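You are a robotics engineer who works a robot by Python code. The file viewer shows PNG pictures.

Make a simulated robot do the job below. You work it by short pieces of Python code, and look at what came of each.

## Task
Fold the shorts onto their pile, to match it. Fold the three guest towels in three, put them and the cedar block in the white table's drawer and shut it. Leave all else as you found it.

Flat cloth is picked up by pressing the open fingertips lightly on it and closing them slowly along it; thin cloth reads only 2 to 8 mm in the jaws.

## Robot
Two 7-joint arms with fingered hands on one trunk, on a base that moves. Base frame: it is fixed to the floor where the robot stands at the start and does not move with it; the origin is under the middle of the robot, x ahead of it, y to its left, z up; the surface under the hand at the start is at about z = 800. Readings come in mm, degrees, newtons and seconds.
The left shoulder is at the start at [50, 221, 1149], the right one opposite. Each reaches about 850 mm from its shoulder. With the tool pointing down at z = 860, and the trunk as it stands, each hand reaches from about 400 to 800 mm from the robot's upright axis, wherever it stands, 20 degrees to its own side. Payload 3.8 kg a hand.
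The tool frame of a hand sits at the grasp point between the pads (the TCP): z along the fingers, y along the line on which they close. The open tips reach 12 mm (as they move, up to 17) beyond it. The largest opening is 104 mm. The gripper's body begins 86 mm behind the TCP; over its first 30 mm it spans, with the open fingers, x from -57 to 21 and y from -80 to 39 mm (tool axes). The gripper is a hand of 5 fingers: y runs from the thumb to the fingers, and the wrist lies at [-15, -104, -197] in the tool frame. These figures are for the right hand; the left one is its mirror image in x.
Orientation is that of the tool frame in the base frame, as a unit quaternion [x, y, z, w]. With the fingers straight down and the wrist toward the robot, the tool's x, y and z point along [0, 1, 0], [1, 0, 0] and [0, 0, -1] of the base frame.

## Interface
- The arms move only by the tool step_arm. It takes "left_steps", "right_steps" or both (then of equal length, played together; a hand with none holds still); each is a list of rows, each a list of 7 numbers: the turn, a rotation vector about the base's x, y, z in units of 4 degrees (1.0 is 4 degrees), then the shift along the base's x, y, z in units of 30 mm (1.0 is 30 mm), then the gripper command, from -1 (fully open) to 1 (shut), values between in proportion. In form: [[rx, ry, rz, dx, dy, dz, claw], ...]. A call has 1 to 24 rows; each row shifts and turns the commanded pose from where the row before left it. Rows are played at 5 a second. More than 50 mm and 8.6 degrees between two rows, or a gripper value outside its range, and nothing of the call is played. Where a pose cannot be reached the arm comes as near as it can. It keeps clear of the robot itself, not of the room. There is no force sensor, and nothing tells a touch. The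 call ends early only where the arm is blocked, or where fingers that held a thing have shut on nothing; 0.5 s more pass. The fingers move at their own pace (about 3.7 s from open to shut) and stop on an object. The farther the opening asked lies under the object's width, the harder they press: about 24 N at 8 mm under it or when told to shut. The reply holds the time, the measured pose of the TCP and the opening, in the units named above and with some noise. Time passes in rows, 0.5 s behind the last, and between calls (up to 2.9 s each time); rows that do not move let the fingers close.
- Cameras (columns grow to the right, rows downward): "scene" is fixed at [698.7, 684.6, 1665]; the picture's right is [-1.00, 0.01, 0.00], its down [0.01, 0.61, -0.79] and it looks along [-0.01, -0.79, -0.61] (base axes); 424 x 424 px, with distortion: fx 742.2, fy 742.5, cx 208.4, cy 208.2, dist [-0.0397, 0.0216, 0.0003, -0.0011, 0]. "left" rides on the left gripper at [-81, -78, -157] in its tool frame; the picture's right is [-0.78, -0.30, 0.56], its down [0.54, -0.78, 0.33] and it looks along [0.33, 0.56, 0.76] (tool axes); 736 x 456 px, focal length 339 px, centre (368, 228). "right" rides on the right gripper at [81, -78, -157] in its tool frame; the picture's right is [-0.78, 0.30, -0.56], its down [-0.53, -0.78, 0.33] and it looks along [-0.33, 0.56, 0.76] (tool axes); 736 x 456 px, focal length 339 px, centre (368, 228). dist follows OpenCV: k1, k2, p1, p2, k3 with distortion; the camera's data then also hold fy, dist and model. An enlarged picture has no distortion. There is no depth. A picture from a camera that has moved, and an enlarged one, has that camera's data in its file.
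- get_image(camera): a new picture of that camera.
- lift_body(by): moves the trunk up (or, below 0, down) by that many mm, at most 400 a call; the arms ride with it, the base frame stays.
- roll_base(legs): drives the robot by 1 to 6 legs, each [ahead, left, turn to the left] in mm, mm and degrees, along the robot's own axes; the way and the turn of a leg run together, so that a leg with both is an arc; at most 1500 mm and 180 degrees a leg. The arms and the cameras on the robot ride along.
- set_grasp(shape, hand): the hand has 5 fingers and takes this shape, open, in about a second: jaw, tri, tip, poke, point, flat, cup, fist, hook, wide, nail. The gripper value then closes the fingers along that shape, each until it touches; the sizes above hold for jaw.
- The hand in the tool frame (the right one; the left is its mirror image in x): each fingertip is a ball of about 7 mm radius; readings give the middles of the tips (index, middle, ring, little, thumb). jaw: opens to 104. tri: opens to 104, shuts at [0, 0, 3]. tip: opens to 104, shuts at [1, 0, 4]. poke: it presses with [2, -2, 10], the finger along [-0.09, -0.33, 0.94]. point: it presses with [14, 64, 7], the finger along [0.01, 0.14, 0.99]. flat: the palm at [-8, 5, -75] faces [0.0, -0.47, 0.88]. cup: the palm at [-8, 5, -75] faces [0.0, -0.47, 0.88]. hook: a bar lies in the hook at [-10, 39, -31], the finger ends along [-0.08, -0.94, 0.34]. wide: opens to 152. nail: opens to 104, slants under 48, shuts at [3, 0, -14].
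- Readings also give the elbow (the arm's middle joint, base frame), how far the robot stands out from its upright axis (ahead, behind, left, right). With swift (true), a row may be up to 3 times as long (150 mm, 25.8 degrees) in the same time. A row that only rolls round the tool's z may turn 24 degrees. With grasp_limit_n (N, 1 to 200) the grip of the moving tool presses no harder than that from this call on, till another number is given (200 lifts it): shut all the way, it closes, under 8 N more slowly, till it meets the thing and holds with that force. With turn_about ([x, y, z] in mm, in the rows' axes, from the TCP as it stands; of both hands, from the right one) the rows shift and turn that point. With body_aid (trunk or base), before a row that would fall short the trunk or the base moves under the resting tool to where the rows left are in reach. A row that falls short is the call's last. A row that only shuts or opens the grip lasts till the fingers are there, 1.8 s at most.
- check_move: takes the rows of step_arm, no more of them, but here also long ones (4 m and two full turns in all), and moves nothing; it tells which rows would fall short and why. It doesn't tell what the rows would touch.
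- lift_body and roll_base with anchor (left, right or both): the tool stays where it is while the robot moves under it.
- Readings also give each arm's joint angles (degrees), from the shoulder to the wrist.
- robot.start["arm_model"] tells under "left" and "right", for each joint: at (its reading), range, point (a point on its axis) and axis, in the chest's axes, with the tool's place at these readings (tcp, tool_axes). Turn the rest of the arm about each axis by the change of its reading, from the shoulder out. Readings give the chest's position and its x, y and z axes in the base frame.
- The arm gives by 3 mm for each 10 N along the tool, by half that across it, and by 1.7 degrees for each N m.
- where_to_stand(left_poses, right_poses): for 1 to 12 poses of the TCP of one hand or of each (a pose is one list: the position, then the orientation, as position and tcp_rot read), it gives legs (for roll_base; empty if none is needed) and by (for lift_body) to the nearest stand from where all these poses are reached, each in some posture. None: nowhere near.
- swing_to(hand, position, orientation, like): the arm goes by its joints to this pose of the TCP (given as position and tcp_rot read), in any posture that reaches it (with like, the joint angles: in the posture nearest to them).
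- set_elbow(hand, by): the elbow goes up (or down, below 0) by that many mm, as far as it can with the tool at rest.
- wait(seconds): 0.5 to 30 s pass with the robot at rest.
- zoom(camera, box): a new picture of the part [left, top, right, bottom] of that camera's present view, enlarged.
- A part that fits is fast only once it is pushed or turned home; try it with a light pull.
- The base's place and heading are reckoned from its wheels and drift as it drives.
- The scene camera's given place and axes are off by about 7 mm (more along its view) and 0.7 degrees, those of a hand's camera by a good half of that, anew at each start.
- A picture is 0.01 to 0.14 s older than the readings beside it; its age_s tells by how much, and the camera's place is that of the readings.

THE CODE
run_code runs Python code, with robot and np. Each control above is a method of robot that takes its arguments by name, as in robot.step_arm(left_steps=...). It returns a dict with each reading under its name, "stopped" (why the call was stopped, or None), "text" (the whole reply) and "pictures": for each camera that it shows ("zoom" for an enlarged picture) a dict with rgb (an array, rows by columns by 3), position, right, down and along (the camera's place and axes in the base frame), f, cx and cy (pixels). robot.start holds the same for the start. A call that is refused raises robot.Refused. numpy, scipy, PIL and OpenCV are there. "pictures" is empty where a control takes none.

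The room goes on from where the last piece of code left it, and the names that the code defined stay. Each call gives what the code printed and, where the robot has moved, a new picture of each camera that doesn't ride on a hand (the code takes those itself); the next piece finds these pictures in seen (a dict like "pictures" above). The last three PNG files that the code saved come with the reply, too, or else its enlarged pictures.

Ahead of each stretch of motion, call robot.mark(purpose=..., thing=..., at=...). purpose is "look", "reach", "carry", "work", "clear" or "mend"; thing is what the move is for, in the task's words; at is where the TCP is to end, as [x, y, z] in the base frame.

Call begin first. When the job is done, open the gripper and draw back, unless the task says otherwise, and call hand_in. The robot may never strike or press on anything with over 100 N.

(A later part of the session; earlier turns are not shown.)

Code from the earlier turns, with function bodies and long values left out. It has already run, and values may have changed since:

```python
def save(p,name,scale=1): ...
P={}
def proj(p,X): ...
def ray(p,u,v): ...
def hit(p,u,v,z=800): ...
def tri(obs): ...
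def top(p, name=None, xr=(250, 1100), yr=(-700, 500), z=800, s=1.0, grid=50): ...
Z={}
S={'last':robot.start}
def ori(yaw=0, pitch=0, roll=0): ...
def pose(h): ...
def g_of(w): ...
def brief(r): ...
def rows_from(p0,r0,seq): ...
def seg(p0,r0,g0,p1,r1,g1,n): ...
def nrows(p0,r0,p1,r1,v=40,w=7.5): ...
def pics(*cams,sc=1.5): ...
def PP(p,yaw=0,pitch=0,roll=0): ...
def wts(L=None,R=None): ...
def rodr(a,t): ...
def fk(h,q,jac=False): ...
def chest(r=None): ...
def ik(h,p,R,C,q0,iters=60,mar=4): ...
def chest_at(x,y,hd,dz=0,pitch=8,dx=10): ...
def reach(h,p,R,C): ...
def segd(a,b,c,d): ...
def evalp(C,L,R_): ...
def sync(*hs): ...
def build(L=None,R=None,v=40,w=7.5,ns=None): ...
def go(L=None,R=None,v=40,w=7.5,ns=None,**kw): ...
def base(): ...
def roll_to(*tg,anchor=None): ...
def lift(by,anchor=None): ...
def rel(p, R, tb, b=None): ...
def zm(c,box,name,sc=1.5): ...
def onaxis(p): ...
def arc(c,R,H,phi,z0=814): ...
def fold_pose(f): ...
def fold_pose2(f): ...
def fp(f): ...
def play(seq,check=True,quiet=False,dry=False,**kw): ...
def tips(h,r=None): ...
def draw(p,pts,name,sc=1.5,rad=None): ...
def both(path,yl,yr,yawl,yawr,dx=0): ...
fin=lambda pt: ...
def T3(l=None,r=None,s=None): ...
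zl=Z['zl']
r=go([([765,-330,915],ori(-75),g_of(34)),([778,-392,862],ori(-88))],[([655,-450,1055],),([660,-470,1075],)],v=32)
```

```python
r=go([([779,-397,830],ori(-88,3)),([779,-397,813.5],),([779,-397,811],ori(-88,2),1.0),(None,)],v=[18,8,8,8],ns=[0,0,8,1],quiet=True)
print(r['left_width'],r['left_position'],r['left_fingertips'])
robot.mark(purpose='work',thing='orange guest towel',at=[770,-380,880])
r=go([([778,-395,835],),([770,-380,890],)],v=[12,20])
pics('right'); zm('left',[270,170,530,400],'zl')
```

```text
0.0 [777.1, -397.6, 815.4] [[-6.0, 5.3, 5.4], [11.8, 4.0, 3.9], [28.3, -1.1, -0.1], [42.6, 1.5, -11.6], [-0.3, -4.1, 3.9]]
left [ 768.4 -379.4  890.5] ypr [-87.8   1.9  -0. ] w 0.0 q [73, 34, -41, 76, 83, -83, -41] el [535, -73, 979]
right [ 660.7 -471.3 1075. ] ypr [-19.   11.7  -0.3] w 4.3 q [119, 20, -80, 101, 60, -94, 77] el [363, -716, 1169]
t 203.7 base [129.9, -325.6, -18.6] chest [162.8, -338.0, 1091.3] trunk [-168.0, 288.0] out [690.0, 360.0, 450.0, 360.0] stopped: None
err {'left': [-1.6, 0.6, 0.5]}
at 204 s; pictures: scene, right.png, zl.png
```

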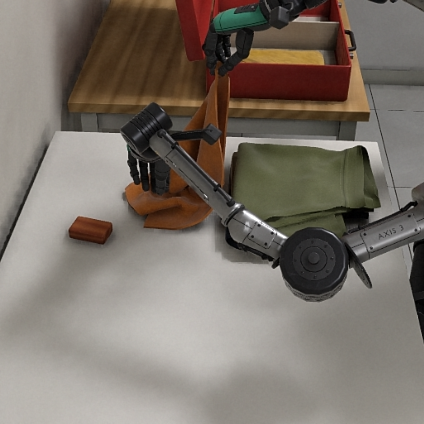

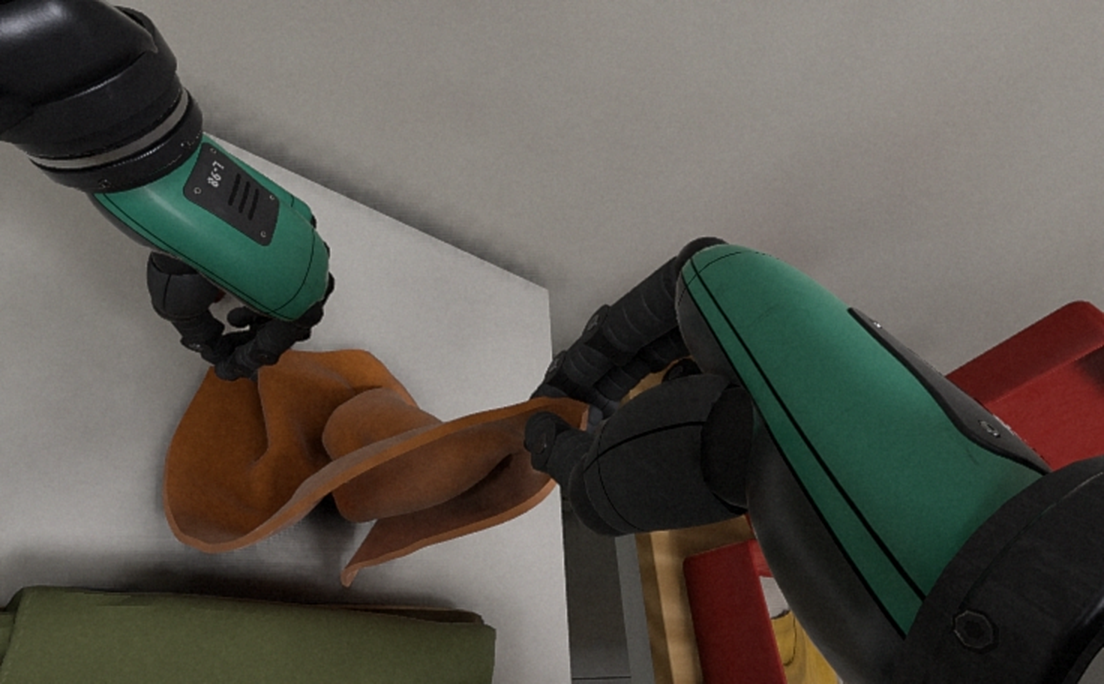

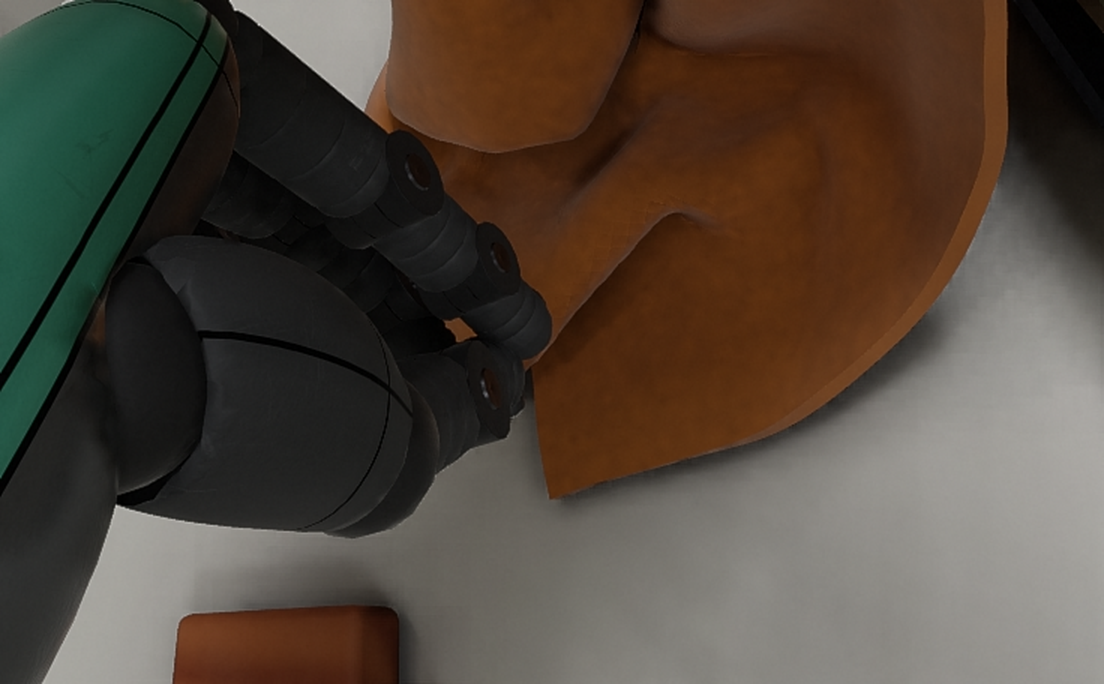

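```python
zl=Z['zl']
for n,a,z in [('B',(551,497),806),('AB',(750,443),806),('other',(533,372),806),('roll',(600,272),812),('roll2',(670,212),812)]: print(n,hit(zl,a[0]/1.5,a[1]/1.5,z).round(0))
top(zl,'t1.png',xr=(680,860),yr=(-500,-320),s=3.5,z=806,grid=20)
```

```text
B [ 800. -376.  806.]
AB [ 747. -367.  806.]
other [ 794. -409.  806.]
roll [ 764. -423.  812.]
roll2 [ 740. -428.  812.]
at 204 s; pictures: t1.png
```

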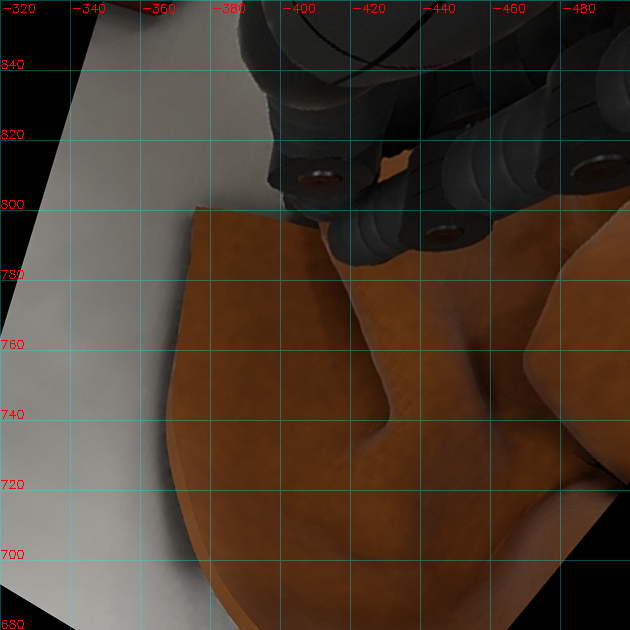

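```python
pics('left'); zm('right',[90,210,420,420],'zr'); zm('scene',[110,60,270,240],'zs')
```

```text
at 204 s; pictures: left.png, zr.png, zs.png
```

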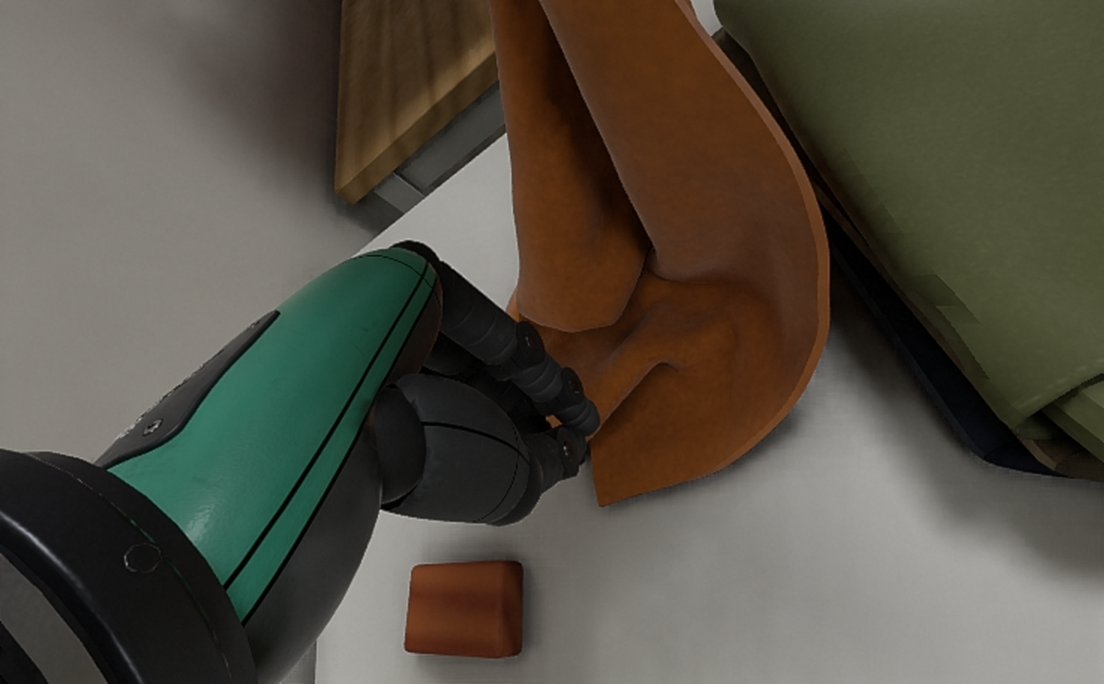

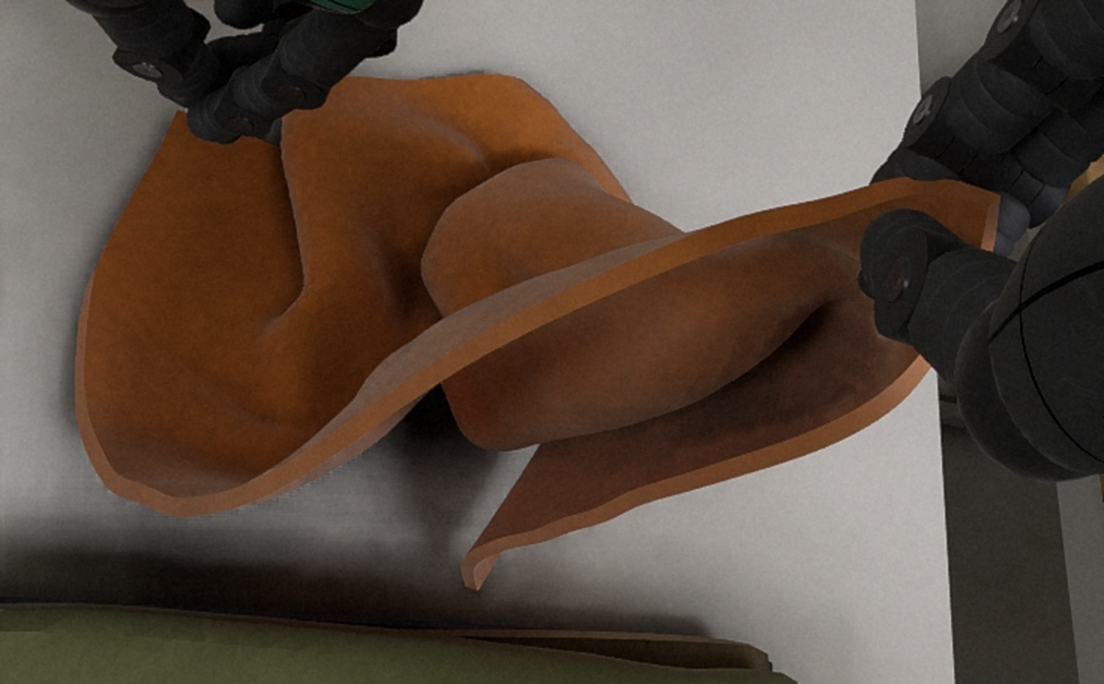

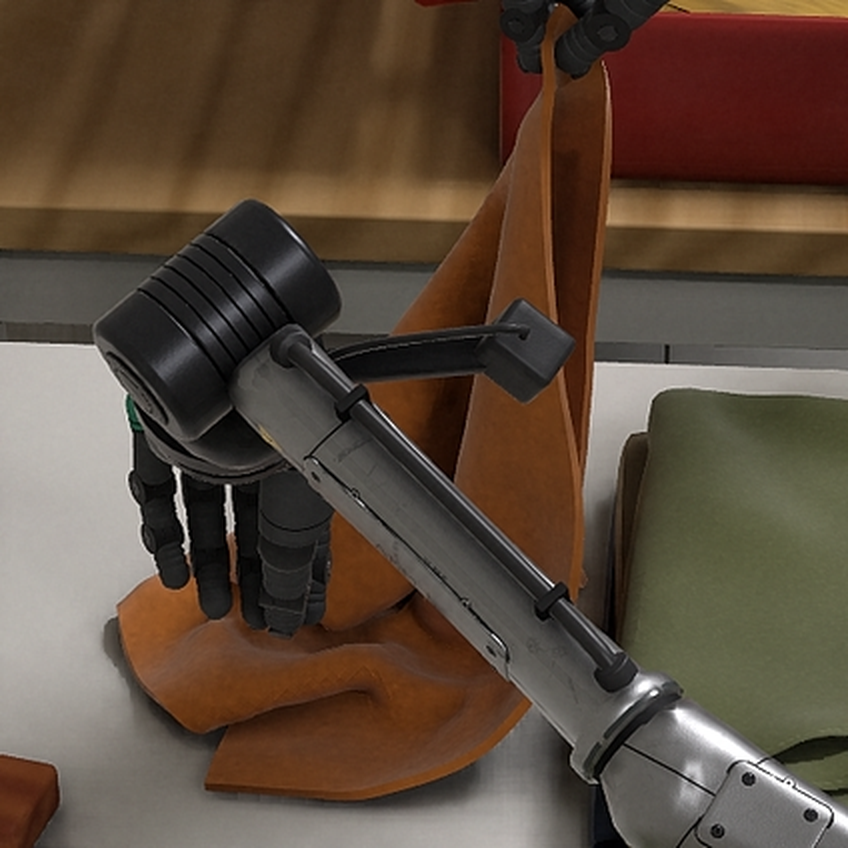

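```python
C=chest_at(0,0,0,-64,12.5,34)
q0=S['last']['right_joint angles']
for yaw,pt in [(-50,0),(-70,0),(-70,-25),(-90,-25),(90,0),(110,10)]:
    out=[]
    for x,z in [(420,1100),(420,950),(560,950),(700,950),(640,880),(560,830),(550,1230)]:
        o=ik('right',[x,-125,z],ori(yaw,pt),C,q0 if yaw<0 else [50,50,-26,116,102,-98,-45],iters=150); out.append('%d,%d:%d/%d'%(x,z,o[1]+o[2],o[0][6]))
    print(yaw,pt,' '.join(out))
print(hit(Z['zr'],475/1.5,588/1.5,806).round(0), hit(Z['zs'],120/2,608/2,808).round(0))
```

```text
-50 0 420,1100:0/119 420,950:0/134 560,950:0/110 700,950:0/89 640,880:0/103 560,830:0/116 550,1230:0/86
-70 0 420,1100:0/133 420,950:0/152 560,950:0/129 700,950:0/98 640,880:0/116 560,830:0/132 550,1230:0/94
-70 -25 420,1100:0/133 420,950:0/142 560,950:0/120 700,950:0/82 640,880:0/108 560,830:0/122 550,1230:0/89
-90 -25 420,1100:0/152 420,950:0/162 560,950:0/141 700,950:3/104 640,880:0/127 560,830:0/142 550,1230:5/109
90 0 420,1100:0/-18 420,950:0/-29 560,950:0/-47 700,950:19/-84 640,880:0/-66 560,830:0/-56 550,1230:0/-47
110 10 420,1100:0/-35 420,950:0/-50 560,950:0/-69 700,950:48/-99 640,880:6/-105 560,830:0/-80 550,1230:9/-73
[ 654. -492.  806.] [ 849. -497.  808.]
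at 204 s; pictures: none, as the robot has not moved
```

```python
robot.mark(purpose='carry',thing='orange guest towel',at=[580,-150,1200])
tb=(-20,-115,0)
Lp=rel([500,120,1010],ori(0,0,-60),tb); Rp=rel([580,-165,1200],ori(-65,-10),tb); print(Lp[0],Rp[0])
r=go([([760,-330,950],ori(-75),g_of(30)),([720,-250,1000],ori(-45,0,-25),g_of(55)),Lp],[([675,-480,1110],ori(-30,5)),([682,-520,1160],ori(-55,0)),Rp],v=32)
if r: pics('left','right')
```

```text
[ 697.69501089 -268.73326448 1010.        ] [ 682.61308054 -564.36400608 1200.        ]
CHECK n=15 ['right hand would fall short: row 15 (row 15: joint 6 at its end (1 is at the shoulder); short by 5.0 mm and 3.0 degrees; the last pose is in reach with the trunk moved by 50.0 mm; with body_aid the robot looks for a place from which the rows are in reach)']
at 204 s; pictures: scene
```

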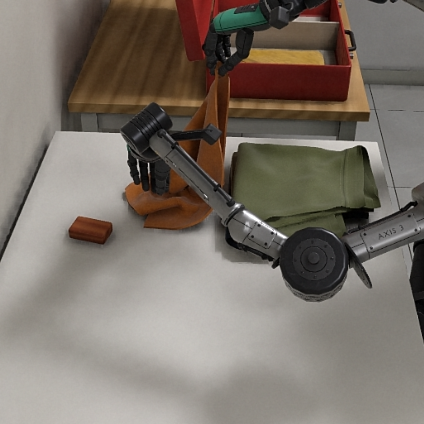

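```python
Lp=rel([500,150,1010],ori(0,0,-60),tb); Rp=rel([590,-125,1195],ori(-65,8),tb); print(Lp[0],Rp[0])
r=go([([760,-330,950],ori(-75),g_of(30)),([725,-250,1000],ori(-45,0,-25),g_of(55)),Lp],[([680,-480,1110],ori(-30,10)),([695,-505,1160],ori(-55,10)),Rp],v=32)
if r:
    roll_to((130,-90,-18.6),tb)
    pics('left','right')
```

```text
[ 707.26379017 -240.30021218 1010.        ] [ 704.84913701 -529.64286277 1195.        ]
CHECK n=15 ['right hand would fall short: row 15 (row 15: joint 2, 6 at its end (1 is at the shoulder); short by 7.0 mm and 4.0 degrees; the last pose is in reach with the trunk moved by 150.0 mm; with body_aid the robot looks for a place from which the rows are in reach)']
at 204 s; pictures: scene
```

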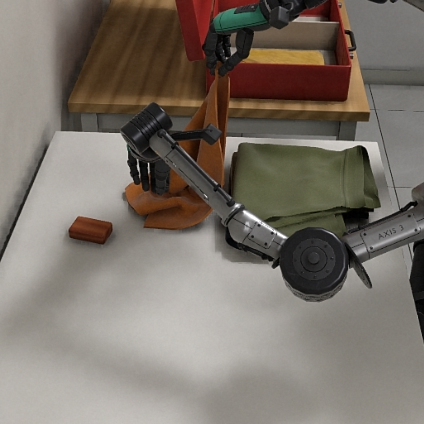

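```python
Lp=rel([500,150,950],ori(0,0,-60),tb); Rp=rel([590,-135,1110],ori(-65,0),tb)
r=go([([760,-330,930],ori(-75),g_of(30)),([725,-250,950],ori(-45,0,-25),g_of(55)),Lp],[([680,-485,1090],ori(-35,8)),([695,-515,1105],ori(-60,4)),Rp],v=32)
if r:
    lift(90)
    roll_to((130,-90,-18.6),tb)
    pics('left','right')
```

```text
left [ 706.  -240.   950.3] ypr [-18.5   0.1 -59.7] w 53.5 q [6, 72, 10, 109, 119, -46, 21] el [376, 118, 995]
right [ 702.7 -540.1 1109.8] ypr [-83.6  -0.2   0.1] w 3.9 q [131, -8, -98, 40, 80, -116, 101] el [391, -576, 1215]
t 207.5 base [129.9, -325.6, -18.6] chest [162.8, -337.8, 1090.9] trunk [-168.0, 288.0] out [650.0, 360.0, 570.0, 310.0] stopped: None
err {'left': [-1.3, 0.3, 0.3], 'right': [1.0, -1.0, -0.2]}
left [ 706.5 -240.4 1025.8] ypr [-18.8  -0.1 -59.9] w 53.5 q [17, 70, -6, 102, 117, -48, 20] el [374, 112, 1070]
right [ 703.7 -540.4 1184.7] ypr [-83.5  -0.5   0.1] w 3.9 q [122, -20, -104, 16, 80, -110, 89] el [373, -510, 1275]
t 209.1 base [129.9, -325.6, -18.6] chest [136.1, -329.1, 1172.4] trunk [-245.0, 212.0] out [650.0, 360.0, 560.0, 310.0] stopped: None
left [ 500.   148.2 1027.2] ypr [ -0.1   0.  -59.9] w 53.6 q [17, 70, -6, 103, 117, -48, 20] el [73, 376, 1070]
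right [ 592.1 -136.8 1186.2] ypr [-64.8  -0.4  -0. ] w 3.9 q [122, -20, -104, 14, 80, -110, 88] el [269, -211, 1274]
t 213.2 base [-14.3, -120.4, 0.2] chest [-12.2, -118.0, 1172.2] trunk [-244.0, 212.0] out [650.0, 380.0, 560.0, 360.0] stopped: None
at 215 s; pictures: scene, left.png, right.png
```

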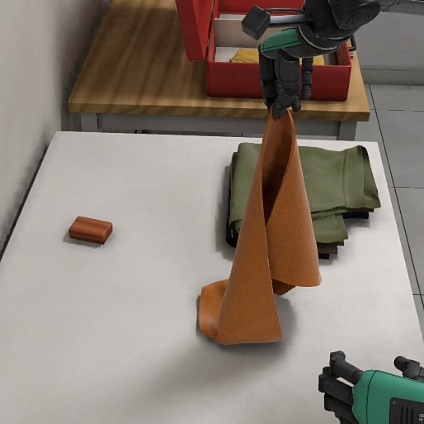

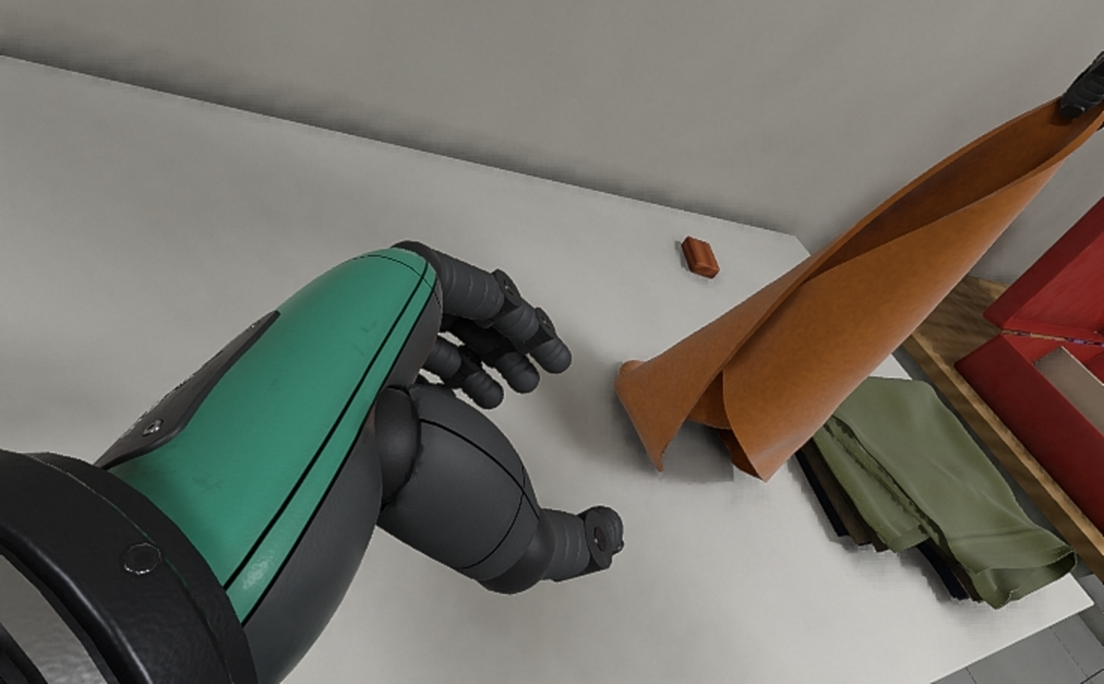

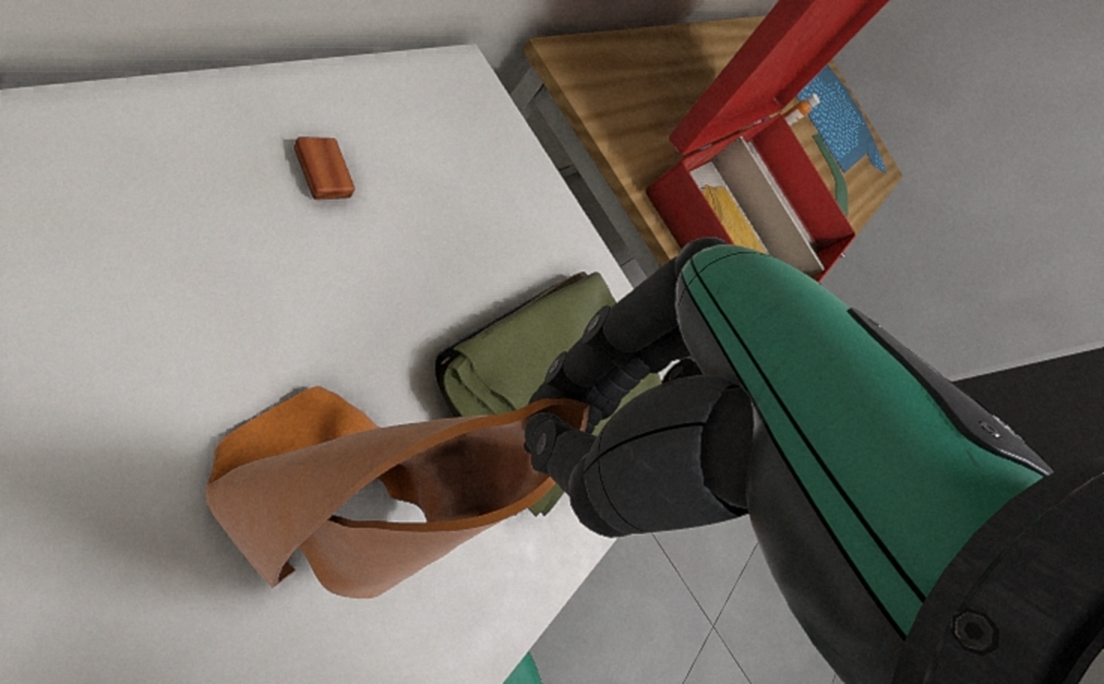

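```python
zm('left',[390,150,620,340],'zl'); zm('right',[120,240,330,410],'zr'); zm('scene',[190,180,350,350],'zs')
```

```text
at 216 s; pictures: zl.png, zr.png, zs.png
```

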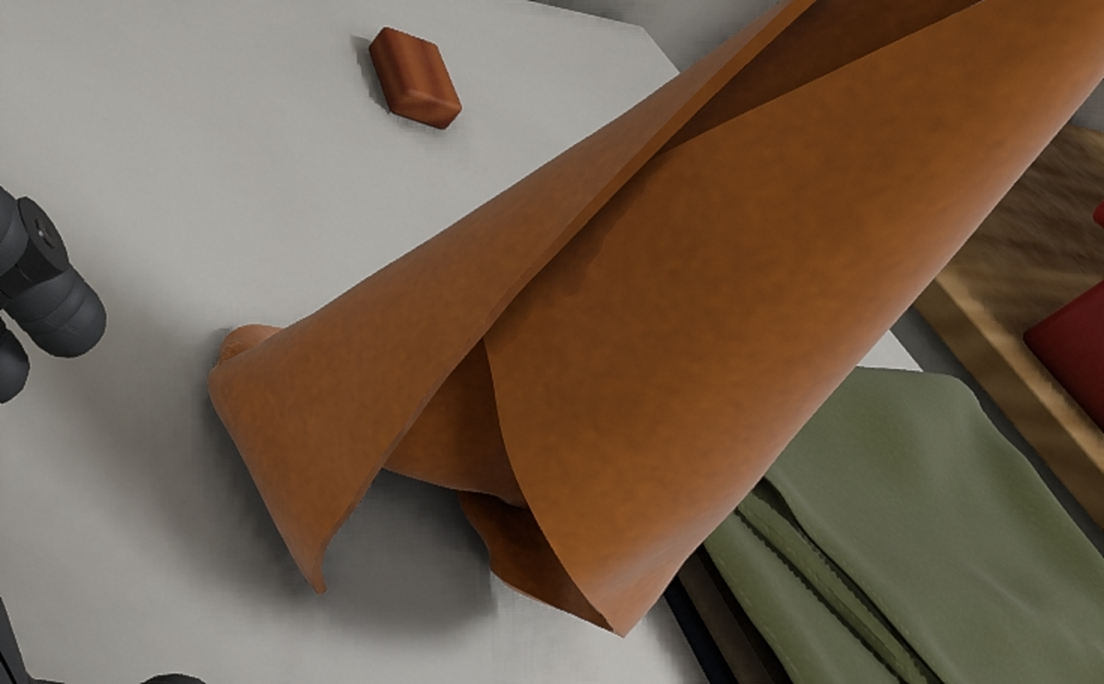

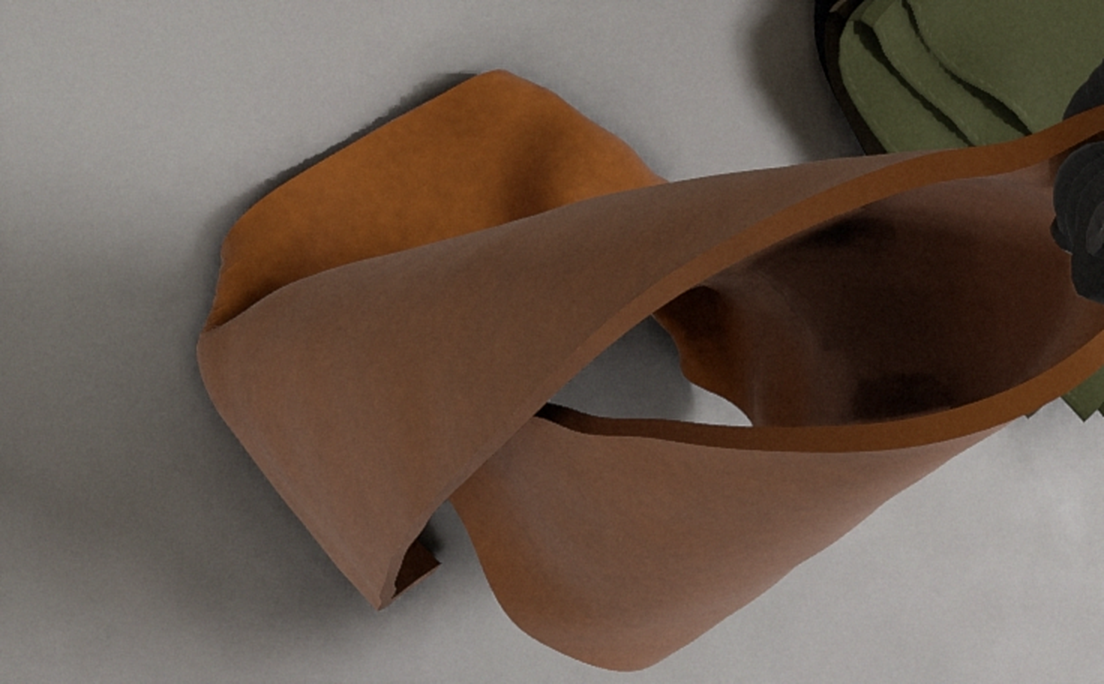

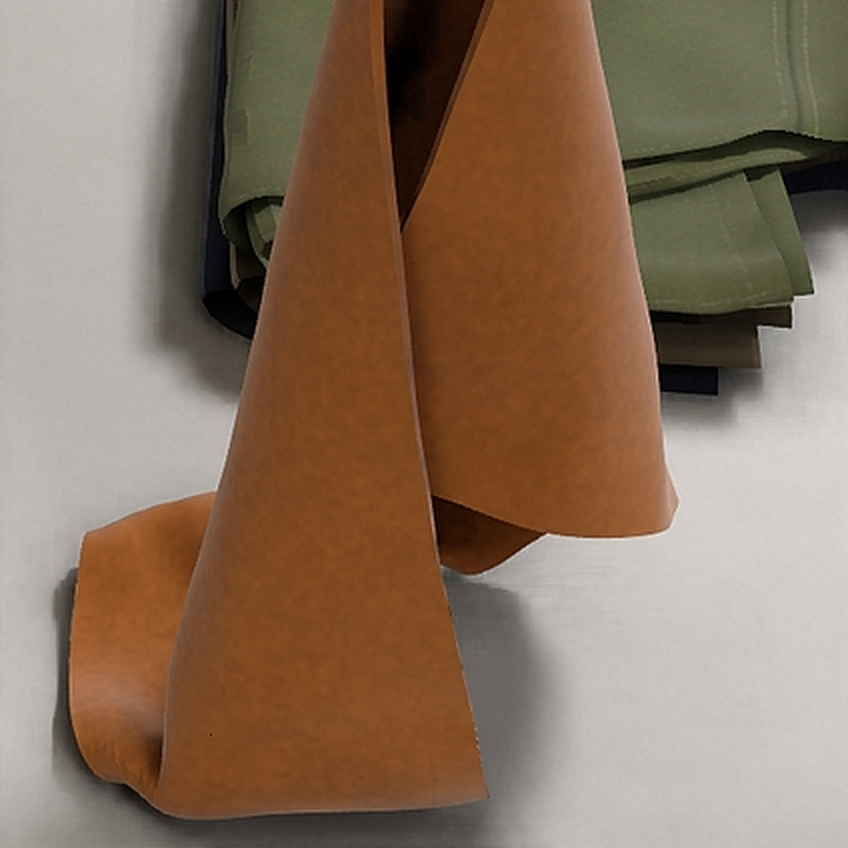

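```python
robot.mark(purpose='work',thing='orange guest towel',at=[505,-160,1170])
r=go(R=[([505,-160,1170],ori(0,10))],v=20)
pics('left','right'); zm('scene',[190,100,390,360],'zs')
```

```text
left [ 499.9  147.8 1027.6] ypr [ -0.1   0.  -59.9] w 53.6 q [17, 70, -6, 103, 117, -48, 20] el [73, 376, 1070]
right [ 505.  -160.3 1170.5] ypr [ 0.  10.  -0.1] w 3.3 q [130, 34, -95, 107, 74, -81, 75] el [247, -478, 1305]
t 218.1 base [-14.1, -120.4, 0.2] chest [-12.4, -118.4, 1172.5] trunk [-244.0, 212.0] out [590.0, 380.0, 560.0, 420.0] stopped: None
err {'right': [0.0, -0.3, 0.5]}
at 220 s; pictures: scene, left.png, right.png, zs.png
```

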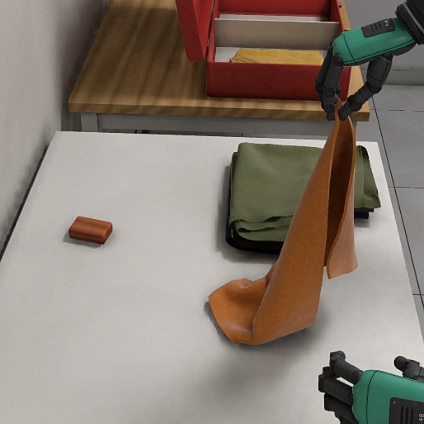

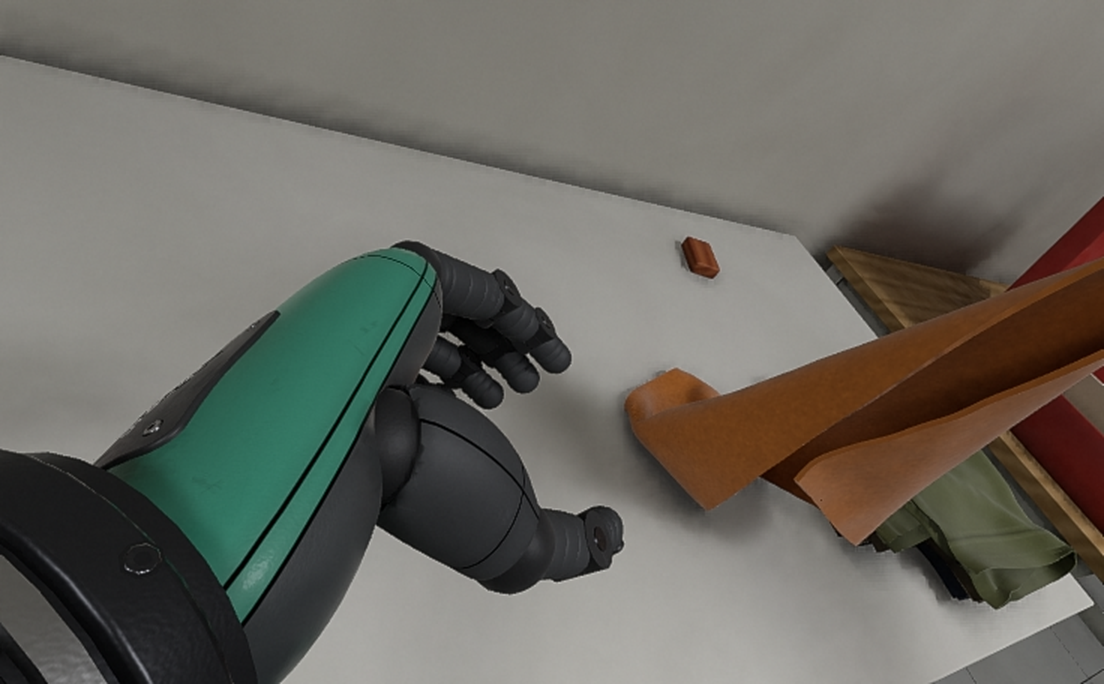

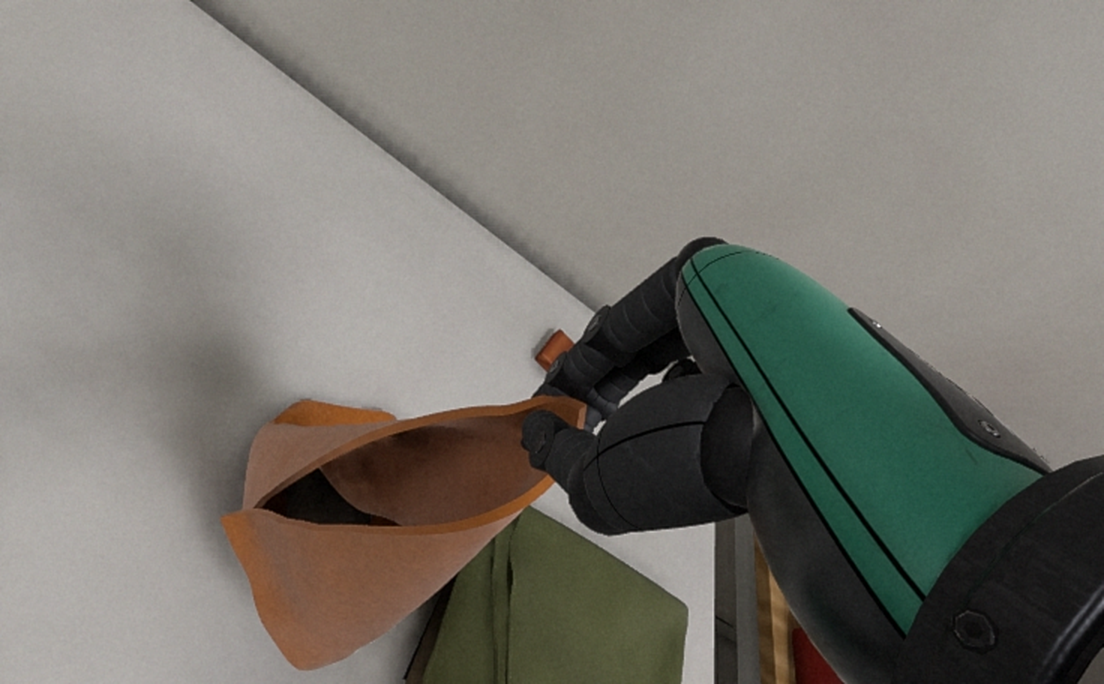

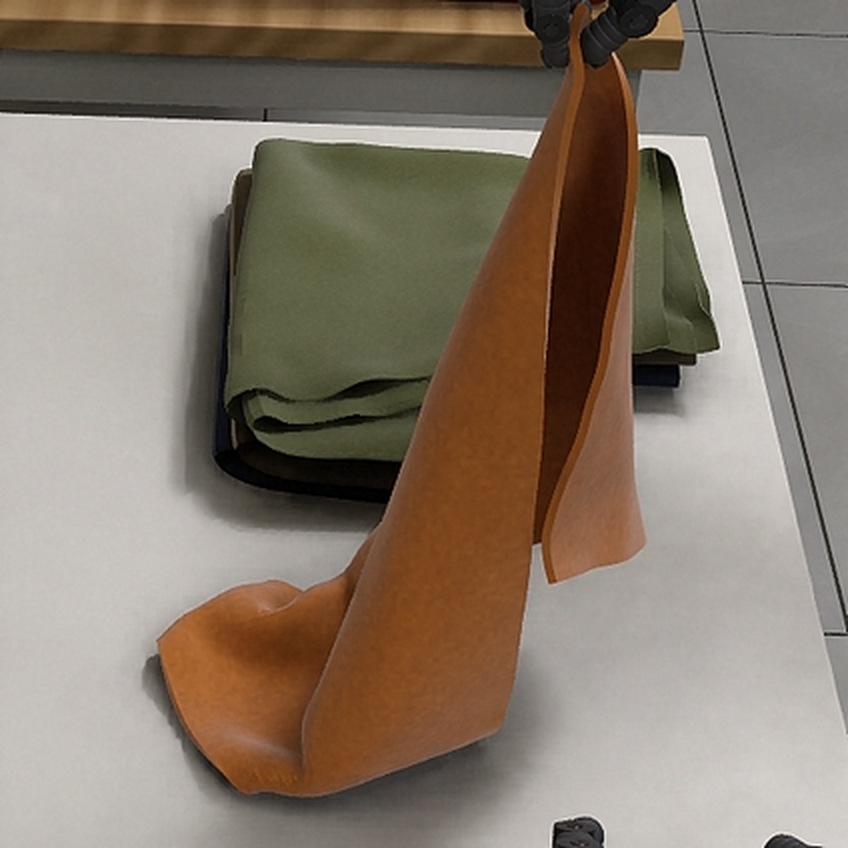

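```python
def T(l=None,r=None,s=None,zl=None,zr=None):
    obs=[]
    if l: obs.append((P['left'],l[0]/1.5,l[1]/1.5))
    if r: obs.append((P['right'],r[0]/1.5,r[1]/1.5))
    if zl: obs.append((Z['zl'],zl[0]/1.5,zl[1]/1.5))
    if zr: obs.append((Z['zr'],zr[0]/1.5,zr[1]/1.5))
    if s: obs.append((Z['zs'],s[0]/2,s[1]/2))
    X,e=tri(obs); return X.round(0),np.round(e,1)
print('D',T((795,480),(220,516),(550,581)),T((795,480),None,(550,581)),T((795,480),(220,516)))
print('DC',T((857,545),(300,668),(645,545)))
print('B',T((709,511),None,(502,732)))
print(P['left']['position'],P['right']['position'])
# AB edge: intersect scene rays with the sheet of left rays
def curve(pa,A,pb,B,sa,sb):
    out=[]; B=np.array(B,float); t=np.linspace(0,1,40)[:,None]; BB=np.vstack([B[i]+(B[i+1]-B[i])*t for i in range(len(B)-1)])
    for a in A:
        o=[tri([(pa,a[0]/sa,a[1]/sa),(pb,b[0]/sb,b[1]/sb)]) for b in BB]; k=np.argmin([x[1][0] for x in o]); out.append((o[k][0].round(0).tolist(),round(o[k][1][0],1)))
    return out
print('AB',curve(Z['zs'],[(545,380),(535,520),(520,630)],P['right'],[(520,408),(400,425),(320,465),(258,508)],2,1.5))
print('AD',curve(Z['zs'],[(610,340),(580,440),(555,505)],P['right'],[(520,505),(450,528),(330,528),(255,512),(222,516)],2,1.5))
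```

```text
D (array([504., -89., 937.]), array([ 7.7,  9.1, 14.9])) (array([ 507., -137.,  901.]), array([1.2, 1.2])) (array([495., -82., 942.]), array([0.7, 0.7]))
DC (array([ 449., -180.,  886.]), array([3.8, 5.3, 5.1]))
B (array([ 522., -131.,  805.]), array([0.5, 0.5]))
[ 422.4  243.4 1175.6] [ 401.   -78.1 1311.8]
AB [([526.0, -117.0, 1034.0], np.float64(0.1)), ([524.0, -108.0, 963.0], np.float64(0.1)), ([526.0, -103.0, 901.0], np.float64(0.1))]
AD [([494.0, -145.0, 1034.0], np.float64(0.0)), ([502.0, -138.0, 984.0], np.float64(0.2)), ([511.0, -133.0, 950.0], np.float64(0.2))]
at 220 s; pictures: none, as the robot has not moved
```

```python
zm('left',[440,200,700,390],'zl'); zm('right',[120,250,380,456],'zr'); zm('scene',[250,170,390,350],'zs')
```

```text
at 220 s; pictures: zl.png, zr.png, zs.png
```

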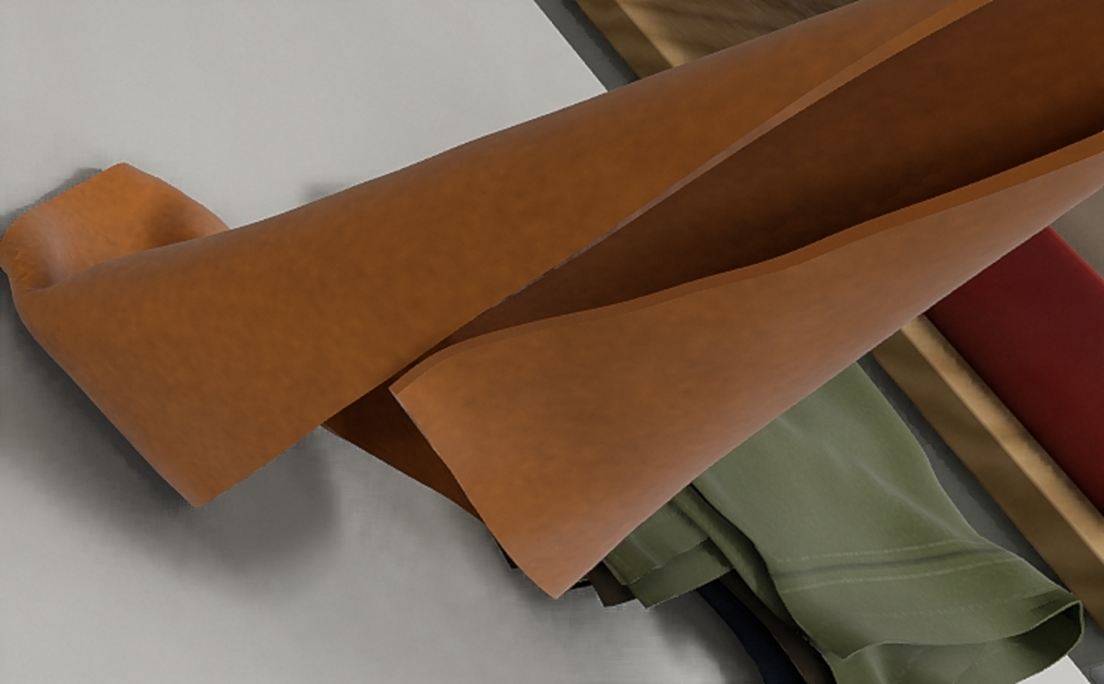

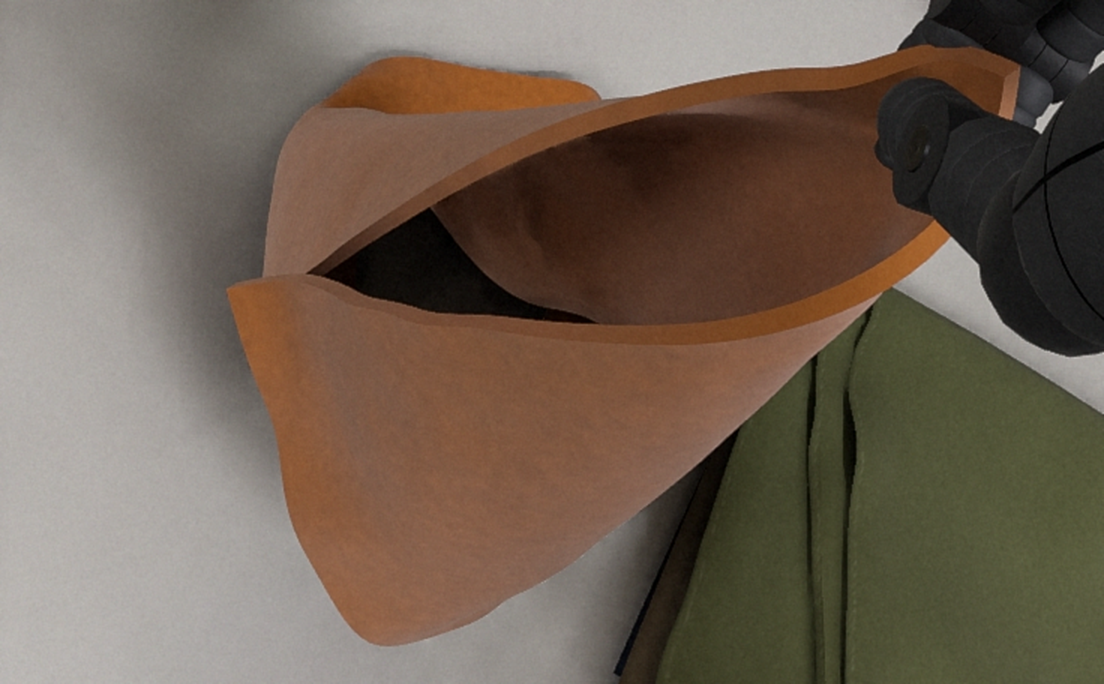

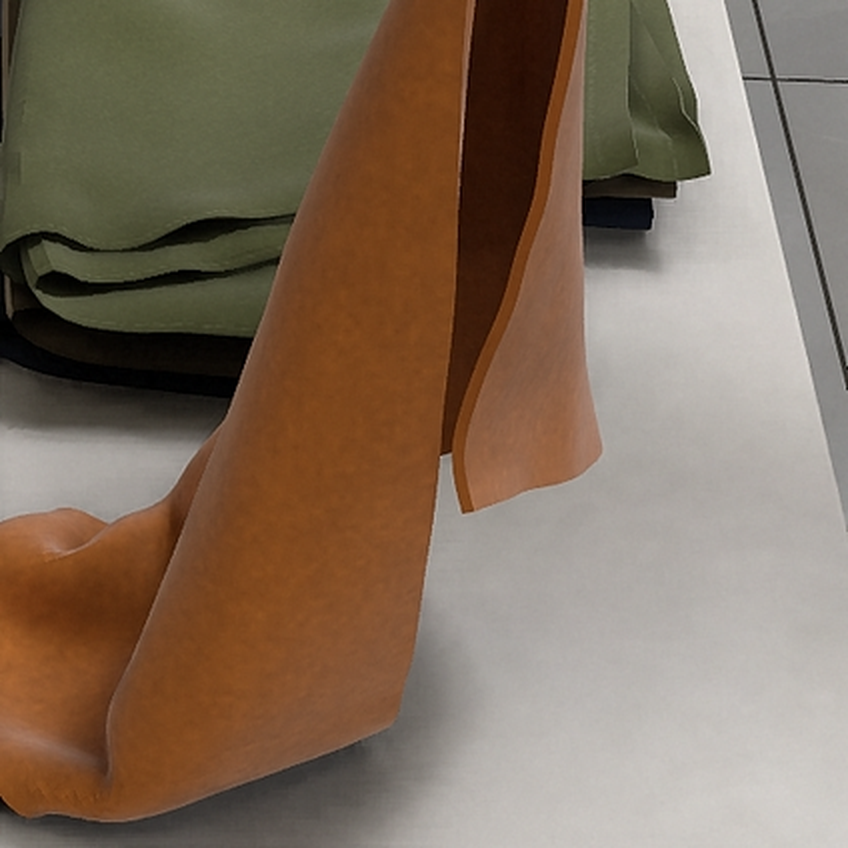

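```python
a=zm('scene',[300,80,380,160],'za'); b=zm('scene',[305,335,424,424],'zb')
draw(a,tips('right'),'za.png',2,7); draw(b,tips('left'),'zb.png',2,7)
print(T(zl=(391,390),zr=(228,290)))
print('block from left/right/scene',hit(P['left'],714/1.5,278/1.5,803).round(0),hit(Z['zs'],0,0).round(0))
```

```text
(array([505., -83., 944.]), array([2.1, 2.1]))
block from left/right/scene [ 867. -368.  803.] [ 640. -572.  800.]
at 220 s; pictures: za.png, zb.png
```

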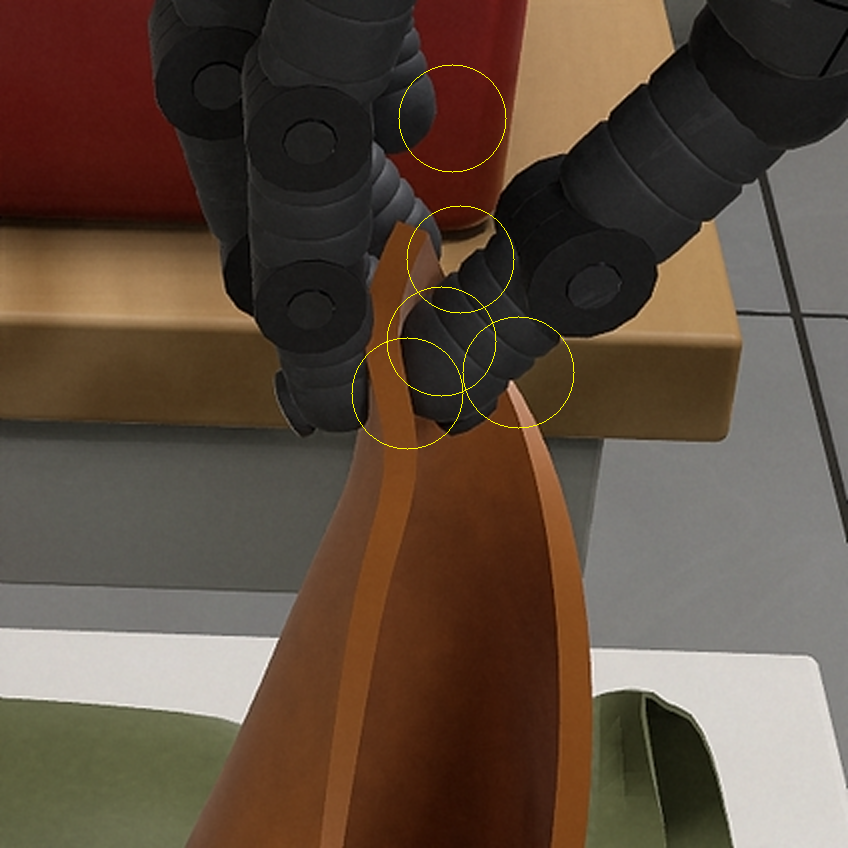

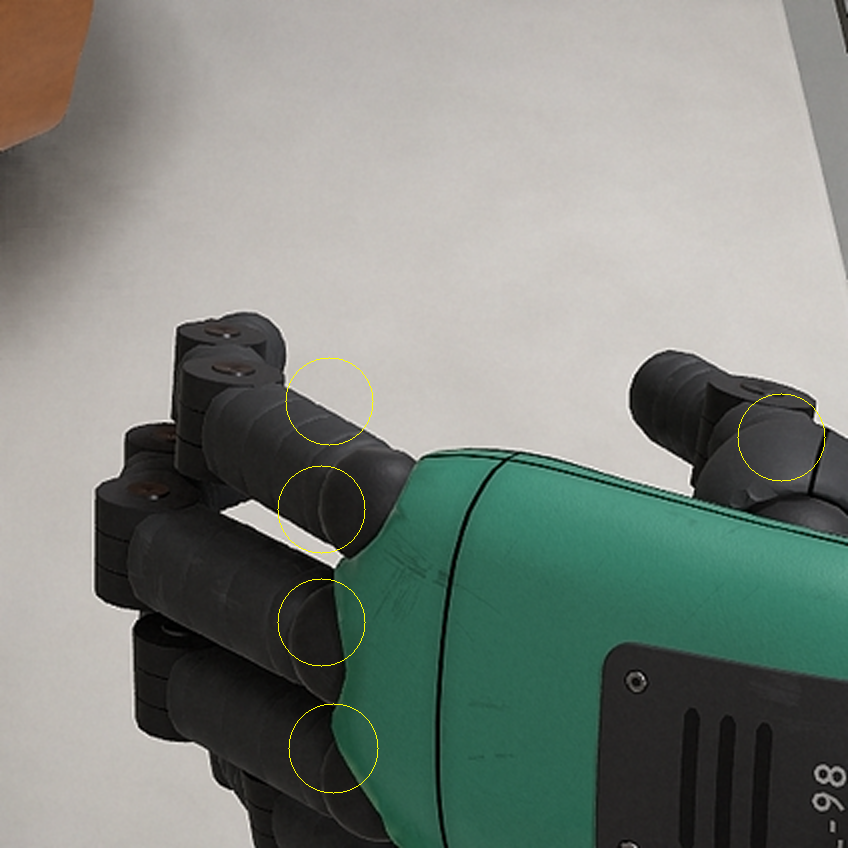

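```python
robot.mark(purpose='reach',thing='orange guest towel',at=[440,-120,895])
r=go([([470,80,975],ori(3,0,-62),g_of(45)),([440,-10,915],ori(8,0,-65),g_of(36))],[([500,-160,1125],),([440,-165,1118],)],v=28)
if r: robot.wait(seconds=0.5); pics('left','right'); zm('scene',[240,160,424,400],'zs')
```

```text
left [439.6  -9.9 914.8] ypr [  7.9  -0.1 -65. ] w 36.9 q [3, 60, -21, 125, 59, -19, 66] el [44, 350, 1009]
right [ 439.9 -165.6 1118.8] ypr [-0.2  9.9 -0.1] w 3.4 q [129, 40, -96, 125, 71, -84, 87] el [237, -503, 1292]
t 222.6 base [-14.1, -120.4, 0.2] chest [-12.0, -118.0, 1170.8] trunk [-244.0, 212.0] out [520.0, 380.0, 550.0, 440.0] stopped: None
err {'left': [-0.4, 0.1, -0.2], 'right': [-0.1, -0.6, 0.8]}
at 224 s; pictures: scene, left.png, right.png, zs.png
```

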